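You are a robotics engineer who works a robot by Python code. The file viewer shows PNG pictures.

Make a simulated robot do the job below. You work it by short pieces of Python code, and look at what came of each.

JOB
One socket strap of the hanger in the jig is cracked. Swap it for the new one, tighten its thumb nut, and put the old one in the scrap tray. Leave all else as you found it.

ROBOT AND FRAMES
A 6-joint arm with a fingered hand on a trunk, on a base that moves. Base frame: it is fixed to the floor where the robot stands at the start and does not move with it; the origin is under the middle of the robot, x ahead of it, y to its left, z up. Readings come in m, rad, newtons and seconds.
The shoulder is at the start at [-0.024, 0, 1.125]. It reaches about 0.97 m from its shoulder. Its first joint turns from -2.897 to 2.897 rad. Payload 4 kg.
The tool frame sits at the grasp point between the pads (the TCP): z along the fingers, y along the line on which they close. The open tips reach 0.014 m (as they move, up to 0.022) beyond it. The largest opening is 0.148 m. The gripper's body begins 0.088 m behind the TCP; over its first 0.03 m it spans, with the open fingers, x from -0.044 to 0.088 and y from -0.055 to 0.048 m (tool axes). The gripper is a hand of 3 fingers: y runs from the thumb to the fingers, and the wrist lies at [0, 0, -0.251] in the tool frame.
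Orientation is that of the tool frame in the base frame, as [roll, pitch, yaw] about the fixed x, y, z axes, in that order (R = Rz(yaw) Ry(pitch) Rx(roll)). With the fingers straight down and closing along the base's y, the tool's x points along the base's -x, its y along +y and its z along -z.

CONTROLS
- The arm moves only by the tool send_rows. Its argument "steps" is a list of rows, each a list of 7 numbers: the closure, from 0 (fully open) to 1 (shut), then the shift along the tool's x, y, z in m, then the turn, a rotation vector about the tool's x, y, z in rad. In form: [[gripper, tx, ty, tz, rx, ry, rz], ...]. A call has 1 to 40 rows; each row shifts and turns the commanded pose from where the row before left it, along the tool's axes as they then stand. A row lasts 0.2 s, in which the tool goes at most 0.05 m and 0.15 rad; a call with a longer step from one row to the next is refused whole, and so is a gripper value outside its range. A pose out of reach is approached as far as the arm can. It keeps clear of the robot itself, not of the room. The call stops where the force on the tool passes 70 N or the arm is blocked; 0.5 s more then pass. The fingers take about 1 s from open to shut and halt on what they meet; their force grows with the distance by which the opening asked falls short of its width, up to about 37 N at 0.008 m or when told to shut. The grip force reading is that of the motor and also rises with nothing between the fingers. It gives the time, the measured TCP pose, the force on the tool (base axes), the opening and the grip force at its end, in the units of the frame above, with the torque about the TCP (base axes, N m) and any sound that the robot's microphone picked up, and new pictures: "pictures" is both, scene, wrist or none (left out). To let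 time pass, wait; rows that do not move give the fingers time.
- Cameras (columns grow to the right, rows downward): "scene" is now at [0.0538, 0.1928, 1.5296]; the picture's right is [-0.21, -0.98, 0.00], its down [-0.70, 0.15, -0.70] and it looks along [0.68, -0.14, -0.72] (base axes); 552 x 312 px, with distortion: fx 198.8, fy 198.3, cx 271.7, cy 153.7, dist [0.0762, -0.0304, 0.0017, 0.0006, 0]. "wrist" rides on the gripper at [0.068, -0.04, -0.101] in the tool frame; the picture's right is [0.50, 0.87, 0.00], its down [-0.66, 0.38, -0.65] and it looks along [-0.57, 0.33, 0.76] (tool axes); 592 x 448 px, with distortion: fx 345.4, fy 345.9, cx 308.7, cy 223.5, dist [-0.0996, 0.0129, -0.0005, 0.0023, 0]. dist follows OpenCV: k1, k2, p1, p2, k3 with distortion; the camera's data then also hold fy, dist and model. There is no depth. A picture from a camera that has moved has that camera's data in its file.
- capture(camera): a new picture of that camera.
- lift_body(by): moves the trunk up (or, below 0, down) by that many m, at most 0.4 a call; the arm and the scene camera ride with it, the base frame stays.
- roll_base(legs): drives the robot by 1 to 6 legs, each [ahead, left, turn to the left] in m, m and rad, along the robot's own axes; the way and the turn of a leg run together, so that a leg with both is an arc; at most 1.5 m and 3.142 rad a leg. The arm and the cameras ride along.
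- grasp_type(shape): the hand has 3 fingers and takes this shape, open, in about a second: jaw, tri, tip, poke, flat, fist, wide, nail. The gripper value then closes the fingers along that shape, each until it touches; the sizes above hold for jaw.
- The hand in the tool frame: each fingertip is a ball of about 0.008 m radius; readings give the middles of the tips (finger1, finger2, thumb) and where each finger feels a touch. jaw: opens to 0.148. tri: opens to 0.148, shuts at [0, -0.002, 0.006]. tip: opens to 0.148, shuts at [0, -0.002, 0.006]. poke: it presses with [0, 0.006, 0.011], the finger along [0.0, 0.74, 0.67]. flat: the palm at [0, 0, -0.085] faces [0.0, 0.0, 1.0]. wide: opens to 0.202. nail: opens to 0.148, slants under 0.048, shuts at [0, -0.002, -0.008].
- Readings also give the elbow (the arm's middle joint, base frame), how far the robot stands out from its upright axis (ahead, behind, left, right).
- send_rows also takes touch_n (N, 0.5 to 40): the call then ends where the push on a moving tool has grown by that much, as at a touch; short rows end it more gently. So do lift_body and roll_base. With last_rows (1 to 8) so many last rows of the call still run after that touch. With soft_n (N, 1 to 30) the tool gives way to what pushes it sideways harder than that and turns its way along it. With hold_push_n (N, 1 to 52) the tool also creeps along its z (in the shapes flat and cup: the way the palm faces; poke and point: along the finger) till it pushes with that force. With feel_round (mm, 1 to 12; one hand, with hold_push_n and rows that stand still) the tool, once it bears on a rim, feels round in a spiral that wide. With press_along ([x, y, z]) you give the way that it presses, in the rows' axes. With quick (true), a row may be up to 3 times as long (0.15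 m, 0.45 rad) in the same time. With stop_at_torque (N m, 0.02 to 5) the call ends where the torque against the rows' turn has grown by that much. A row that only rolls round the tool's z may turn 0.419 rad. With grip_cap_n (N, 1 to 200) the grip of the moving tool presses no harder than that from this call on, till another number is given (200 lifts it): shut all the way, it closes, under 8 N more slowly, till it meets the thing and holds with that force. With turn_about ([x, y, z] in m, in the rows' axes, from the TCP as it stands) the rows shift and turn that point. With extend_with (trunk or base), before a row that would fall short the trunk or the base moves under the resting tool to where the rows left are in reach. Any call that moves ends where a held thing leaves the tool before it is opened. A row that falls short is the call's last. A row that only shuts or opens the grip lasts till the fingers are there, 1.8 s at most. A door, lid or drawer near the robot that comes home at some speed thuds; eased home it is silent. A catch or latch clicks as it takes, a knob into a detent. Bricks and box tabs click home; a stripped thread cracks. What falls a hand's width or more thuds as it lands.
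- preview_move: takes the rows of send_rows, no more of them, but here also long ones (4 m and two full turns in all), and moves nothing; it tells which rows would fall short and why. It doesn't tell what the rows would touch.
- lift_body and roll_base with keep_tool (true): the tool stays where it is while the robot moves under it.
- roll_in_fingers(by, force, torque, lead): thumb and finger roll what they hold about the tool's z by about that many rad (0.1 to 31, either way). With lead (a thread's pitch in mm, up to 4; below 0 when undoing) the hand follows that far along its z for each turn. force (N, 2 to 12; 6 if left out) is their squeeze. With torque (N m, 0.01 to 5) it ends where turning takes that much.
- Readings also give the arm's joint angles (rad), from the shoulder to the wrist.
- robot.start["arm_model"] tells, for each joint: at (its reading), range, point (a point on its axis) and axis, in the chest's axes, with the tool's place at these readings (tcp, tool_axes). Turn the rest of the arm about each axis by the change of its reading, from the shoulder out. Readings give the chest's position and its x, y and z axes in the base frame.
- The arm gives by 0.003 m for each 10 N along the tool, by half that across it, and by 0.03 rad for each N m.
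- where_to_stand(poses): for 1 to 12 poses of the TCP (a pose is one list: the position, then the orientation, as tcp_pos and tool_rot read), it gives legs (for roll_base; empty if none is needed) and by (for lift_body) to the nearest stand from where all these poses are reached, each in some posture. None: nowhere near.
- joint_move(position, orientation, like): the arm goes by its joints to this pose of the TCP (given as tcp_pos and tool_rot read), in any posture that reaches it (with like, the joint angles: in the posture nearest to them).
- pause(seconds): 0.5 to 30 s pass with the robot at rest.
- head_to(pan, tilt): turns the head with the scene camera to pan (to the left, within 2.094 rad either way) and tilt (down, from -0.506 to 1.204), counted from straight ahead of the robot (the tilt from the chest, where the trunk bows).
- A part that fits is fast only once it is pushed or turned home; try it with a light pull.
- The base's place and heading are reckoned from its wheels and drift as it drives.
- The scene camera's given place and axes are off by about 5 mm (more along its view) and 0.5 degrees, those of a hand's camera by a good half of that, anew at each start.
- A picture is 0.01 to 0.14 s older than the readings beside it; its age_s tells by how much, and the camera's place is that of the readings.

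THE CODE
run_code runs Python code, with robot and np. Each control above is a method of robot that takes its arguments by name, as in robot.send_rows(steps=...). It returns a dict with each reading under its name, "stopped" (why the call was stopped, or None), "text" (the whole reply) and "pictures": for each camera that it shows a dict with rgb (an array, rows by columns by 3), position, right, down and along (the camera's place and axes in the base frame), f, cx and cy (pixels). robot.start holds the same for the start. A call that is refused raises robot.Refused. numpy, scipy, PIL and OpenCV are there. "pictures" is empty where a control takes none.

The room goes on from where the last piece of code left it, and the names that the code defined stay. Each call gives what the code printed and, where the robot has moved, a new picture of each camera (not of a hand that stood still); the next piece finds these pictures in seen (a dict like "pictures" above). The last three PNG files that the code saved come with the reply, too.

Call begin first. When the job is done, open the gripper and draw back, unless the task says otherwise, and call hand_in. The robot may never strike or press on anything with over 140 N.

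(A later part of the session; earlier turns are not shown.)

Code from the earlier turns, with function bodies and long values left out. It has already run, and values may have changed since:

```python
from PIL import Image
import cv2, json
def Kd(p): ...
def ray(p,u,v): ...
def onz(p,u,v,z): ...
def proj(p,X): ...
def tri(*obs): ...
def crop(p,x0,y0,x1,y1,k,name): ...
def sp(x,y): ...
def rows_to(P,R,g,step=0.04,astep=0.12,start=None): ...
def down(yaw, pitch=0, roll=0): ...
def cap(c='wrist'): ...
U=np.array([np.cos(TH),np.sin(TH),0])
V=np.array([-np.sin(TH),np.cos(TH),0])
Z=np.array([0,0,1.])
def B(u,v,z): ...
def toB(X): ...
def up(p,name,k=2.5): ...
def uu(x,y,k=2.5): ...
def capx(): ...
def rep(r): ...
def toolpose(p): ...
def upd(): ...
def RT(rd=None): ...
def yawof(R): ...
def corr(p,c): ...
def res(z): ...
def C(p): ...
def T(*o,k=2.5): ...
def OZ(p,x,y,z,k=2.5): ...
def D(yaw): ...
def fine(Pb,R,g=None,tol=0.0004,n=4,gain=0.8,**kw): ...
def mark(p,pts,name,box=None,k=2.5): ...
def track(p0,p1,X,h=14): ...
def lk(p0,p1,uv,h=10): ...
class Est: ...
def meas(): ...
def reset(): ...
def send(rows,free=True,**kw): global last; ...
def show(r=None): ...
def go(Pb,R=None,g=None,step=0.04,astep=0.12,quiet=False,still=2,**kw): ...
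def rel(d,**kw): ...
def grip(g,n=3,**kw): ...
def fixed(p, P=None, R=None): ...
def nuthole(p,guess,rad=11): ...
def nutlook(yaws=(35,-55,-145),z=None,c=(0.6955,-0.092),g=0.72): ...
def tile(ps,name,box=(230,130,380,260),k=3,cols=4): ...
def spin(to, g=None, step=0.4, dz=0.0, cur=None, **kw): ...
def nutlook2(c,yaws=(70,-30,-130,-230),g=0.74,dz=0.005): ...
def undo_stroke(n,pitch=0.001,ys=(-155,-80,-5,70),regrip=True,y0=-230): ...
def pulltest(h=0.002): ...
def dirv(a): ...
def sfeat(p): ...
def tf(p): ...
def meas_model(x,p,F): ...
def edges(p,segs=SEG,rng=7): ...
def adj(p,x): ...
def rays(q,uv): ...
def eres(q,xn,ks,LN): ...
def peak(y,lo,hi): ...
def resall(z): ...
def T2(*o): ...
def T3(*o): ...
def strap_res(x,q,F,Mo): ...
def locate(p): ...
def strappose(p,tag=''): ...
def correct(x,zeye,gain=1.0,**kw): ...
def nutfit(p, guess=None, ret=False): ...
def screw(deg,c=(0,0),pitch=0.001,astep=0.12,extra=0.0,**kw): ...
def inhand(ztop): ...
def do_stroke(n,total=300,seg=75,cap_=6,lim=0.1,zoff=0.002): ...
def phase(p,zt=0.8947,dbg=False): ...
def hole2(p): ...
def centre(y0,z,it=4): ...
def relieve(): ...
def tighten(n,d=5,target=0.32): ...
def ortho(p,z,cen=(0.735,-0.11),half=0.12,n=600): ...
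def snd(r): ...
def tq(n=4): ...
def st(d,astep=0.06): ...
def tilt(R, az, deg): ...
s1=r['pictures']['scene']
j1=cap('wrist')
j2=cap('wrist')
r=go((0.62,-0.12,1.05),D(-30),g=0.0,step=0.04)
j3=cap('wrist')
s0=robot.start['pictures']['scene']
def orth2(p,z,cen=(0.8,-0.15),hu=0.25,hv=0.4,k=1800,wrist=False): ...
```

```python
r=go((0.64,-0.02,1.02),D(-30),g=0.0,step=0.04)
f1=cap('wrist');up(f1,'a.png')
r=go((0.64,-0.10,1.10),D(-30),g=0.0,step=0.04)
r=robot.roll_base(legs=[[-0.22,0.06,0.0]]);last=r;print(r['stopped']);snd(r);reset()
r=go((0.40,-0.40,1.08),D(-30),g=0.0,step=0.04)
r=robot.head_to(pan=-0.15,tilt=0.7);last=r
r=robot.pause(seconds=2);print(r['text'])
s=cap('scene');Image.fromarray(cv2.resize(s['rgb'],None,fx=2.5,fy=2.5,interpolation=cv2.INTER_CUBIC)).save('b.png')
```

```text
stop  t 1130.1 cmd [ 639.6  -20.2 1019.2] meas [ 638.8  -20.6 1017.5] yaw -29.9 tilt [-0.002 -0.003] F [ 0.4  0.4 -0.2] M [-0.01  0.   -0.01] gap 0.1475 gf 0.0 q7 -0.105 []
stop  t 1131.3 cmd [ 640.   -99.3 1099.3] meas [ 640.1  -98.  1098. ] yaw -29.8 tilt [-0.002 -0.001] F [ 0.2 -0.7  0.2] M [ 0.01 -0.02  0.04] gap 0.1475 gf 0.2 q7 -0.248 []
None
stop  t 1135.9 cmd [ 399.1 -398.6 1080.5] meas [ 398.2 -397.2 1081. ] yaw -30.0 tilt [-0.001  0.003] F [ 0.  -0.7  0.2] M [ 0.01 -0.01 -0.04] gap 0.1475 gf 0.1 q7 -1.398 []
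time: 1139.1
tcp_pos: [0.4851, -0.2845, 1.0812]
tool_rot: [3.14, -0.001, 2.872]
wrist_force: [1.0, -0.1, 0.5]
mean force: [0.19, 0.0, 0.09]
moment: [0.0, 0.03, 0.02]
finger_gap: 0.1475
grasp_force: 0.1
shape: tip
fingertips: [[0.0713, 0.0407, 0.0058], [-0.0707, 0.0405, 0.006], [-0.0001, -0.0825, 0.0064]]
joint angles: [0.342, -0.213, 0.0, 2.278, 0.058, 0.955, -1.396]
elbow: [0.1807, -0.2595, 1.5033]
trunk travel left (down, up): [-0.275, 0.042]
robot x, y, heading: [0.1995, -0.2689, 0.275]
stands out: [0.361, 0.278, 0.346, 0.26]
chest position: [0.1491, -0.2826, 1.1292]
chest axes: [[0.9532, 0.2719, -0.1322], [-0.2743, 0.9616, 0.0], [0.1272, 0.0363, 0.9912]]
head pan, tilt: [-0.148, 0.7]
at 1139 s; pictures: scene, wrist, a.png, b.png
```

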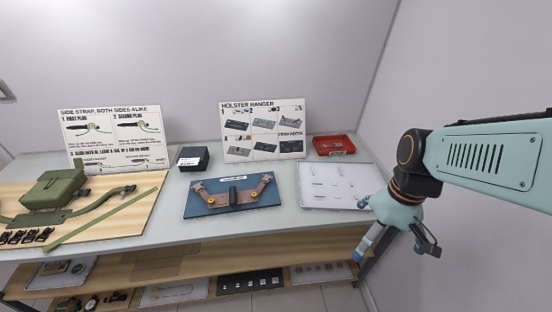

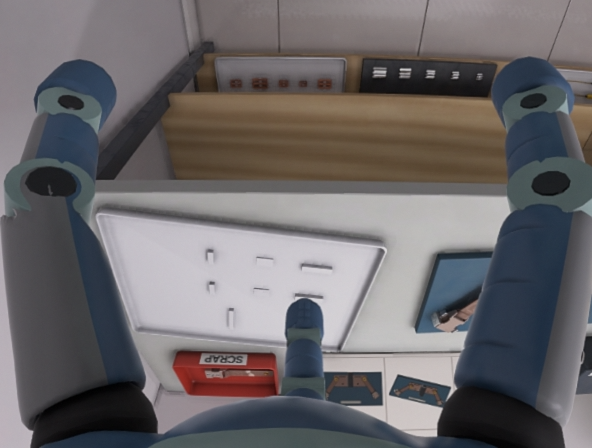

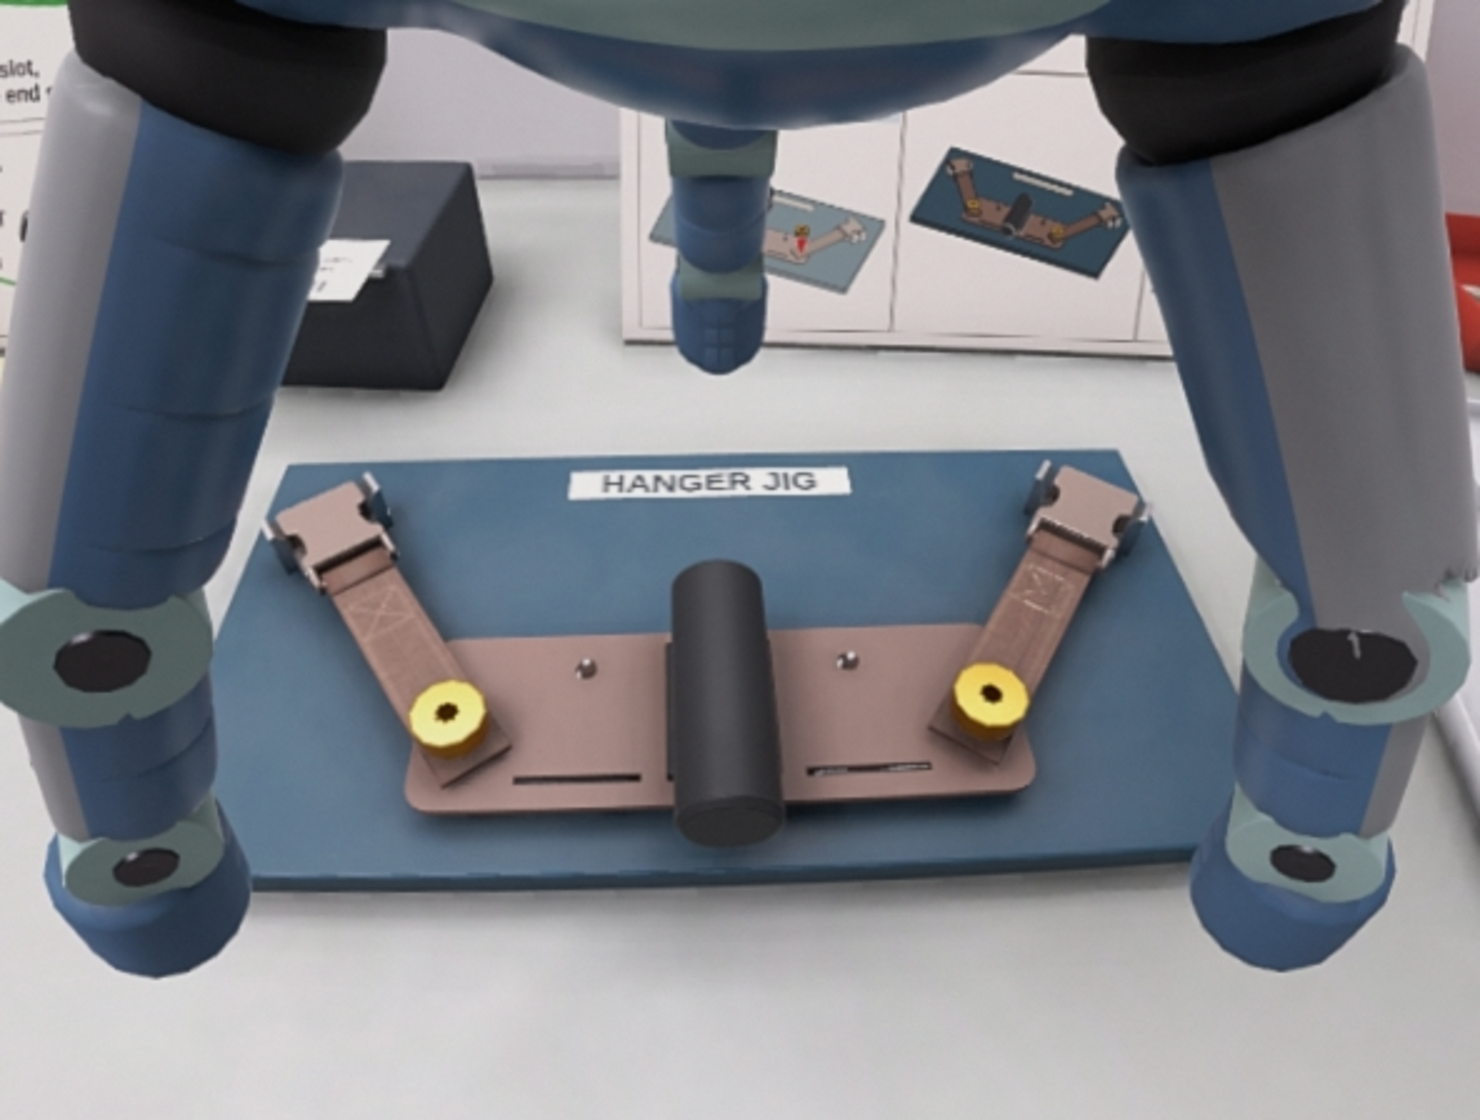

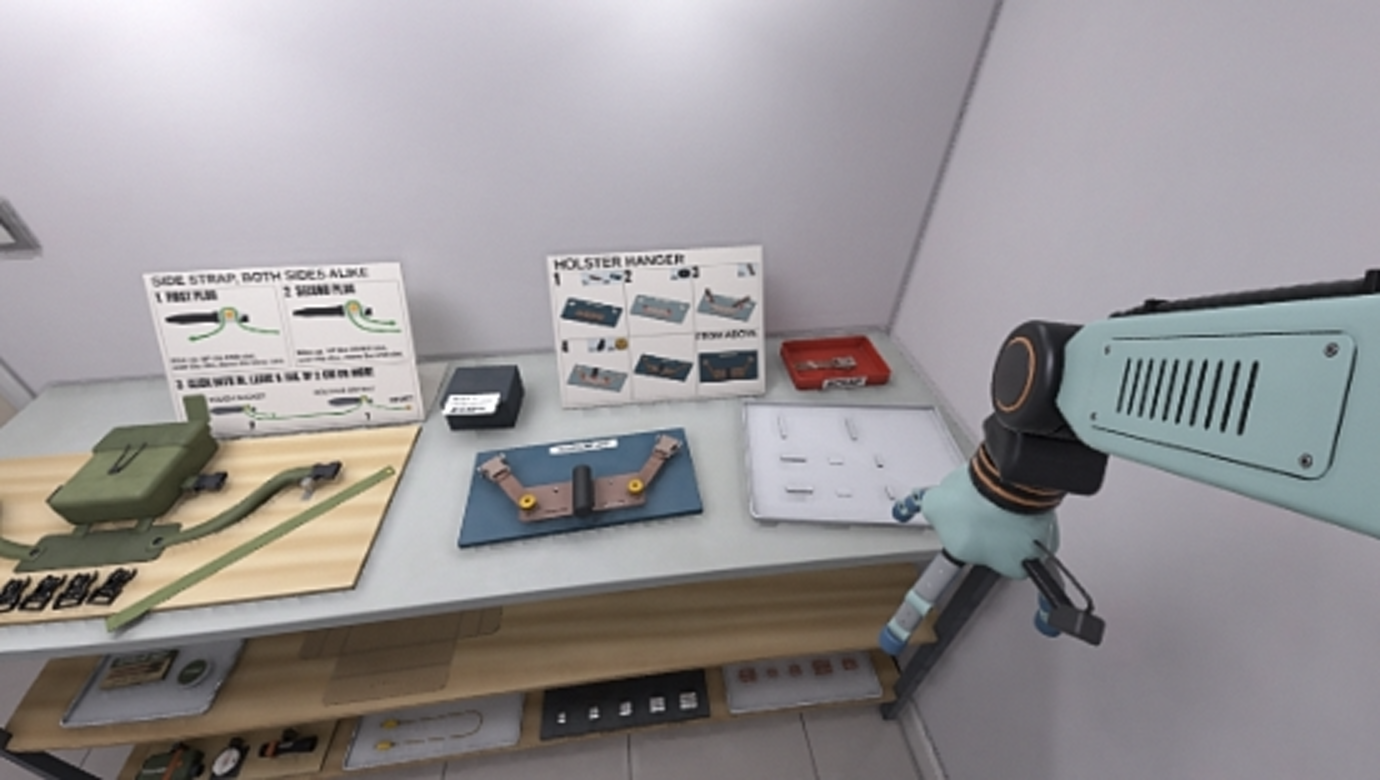

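Request:
hand_in()

```text
Handed in.
```

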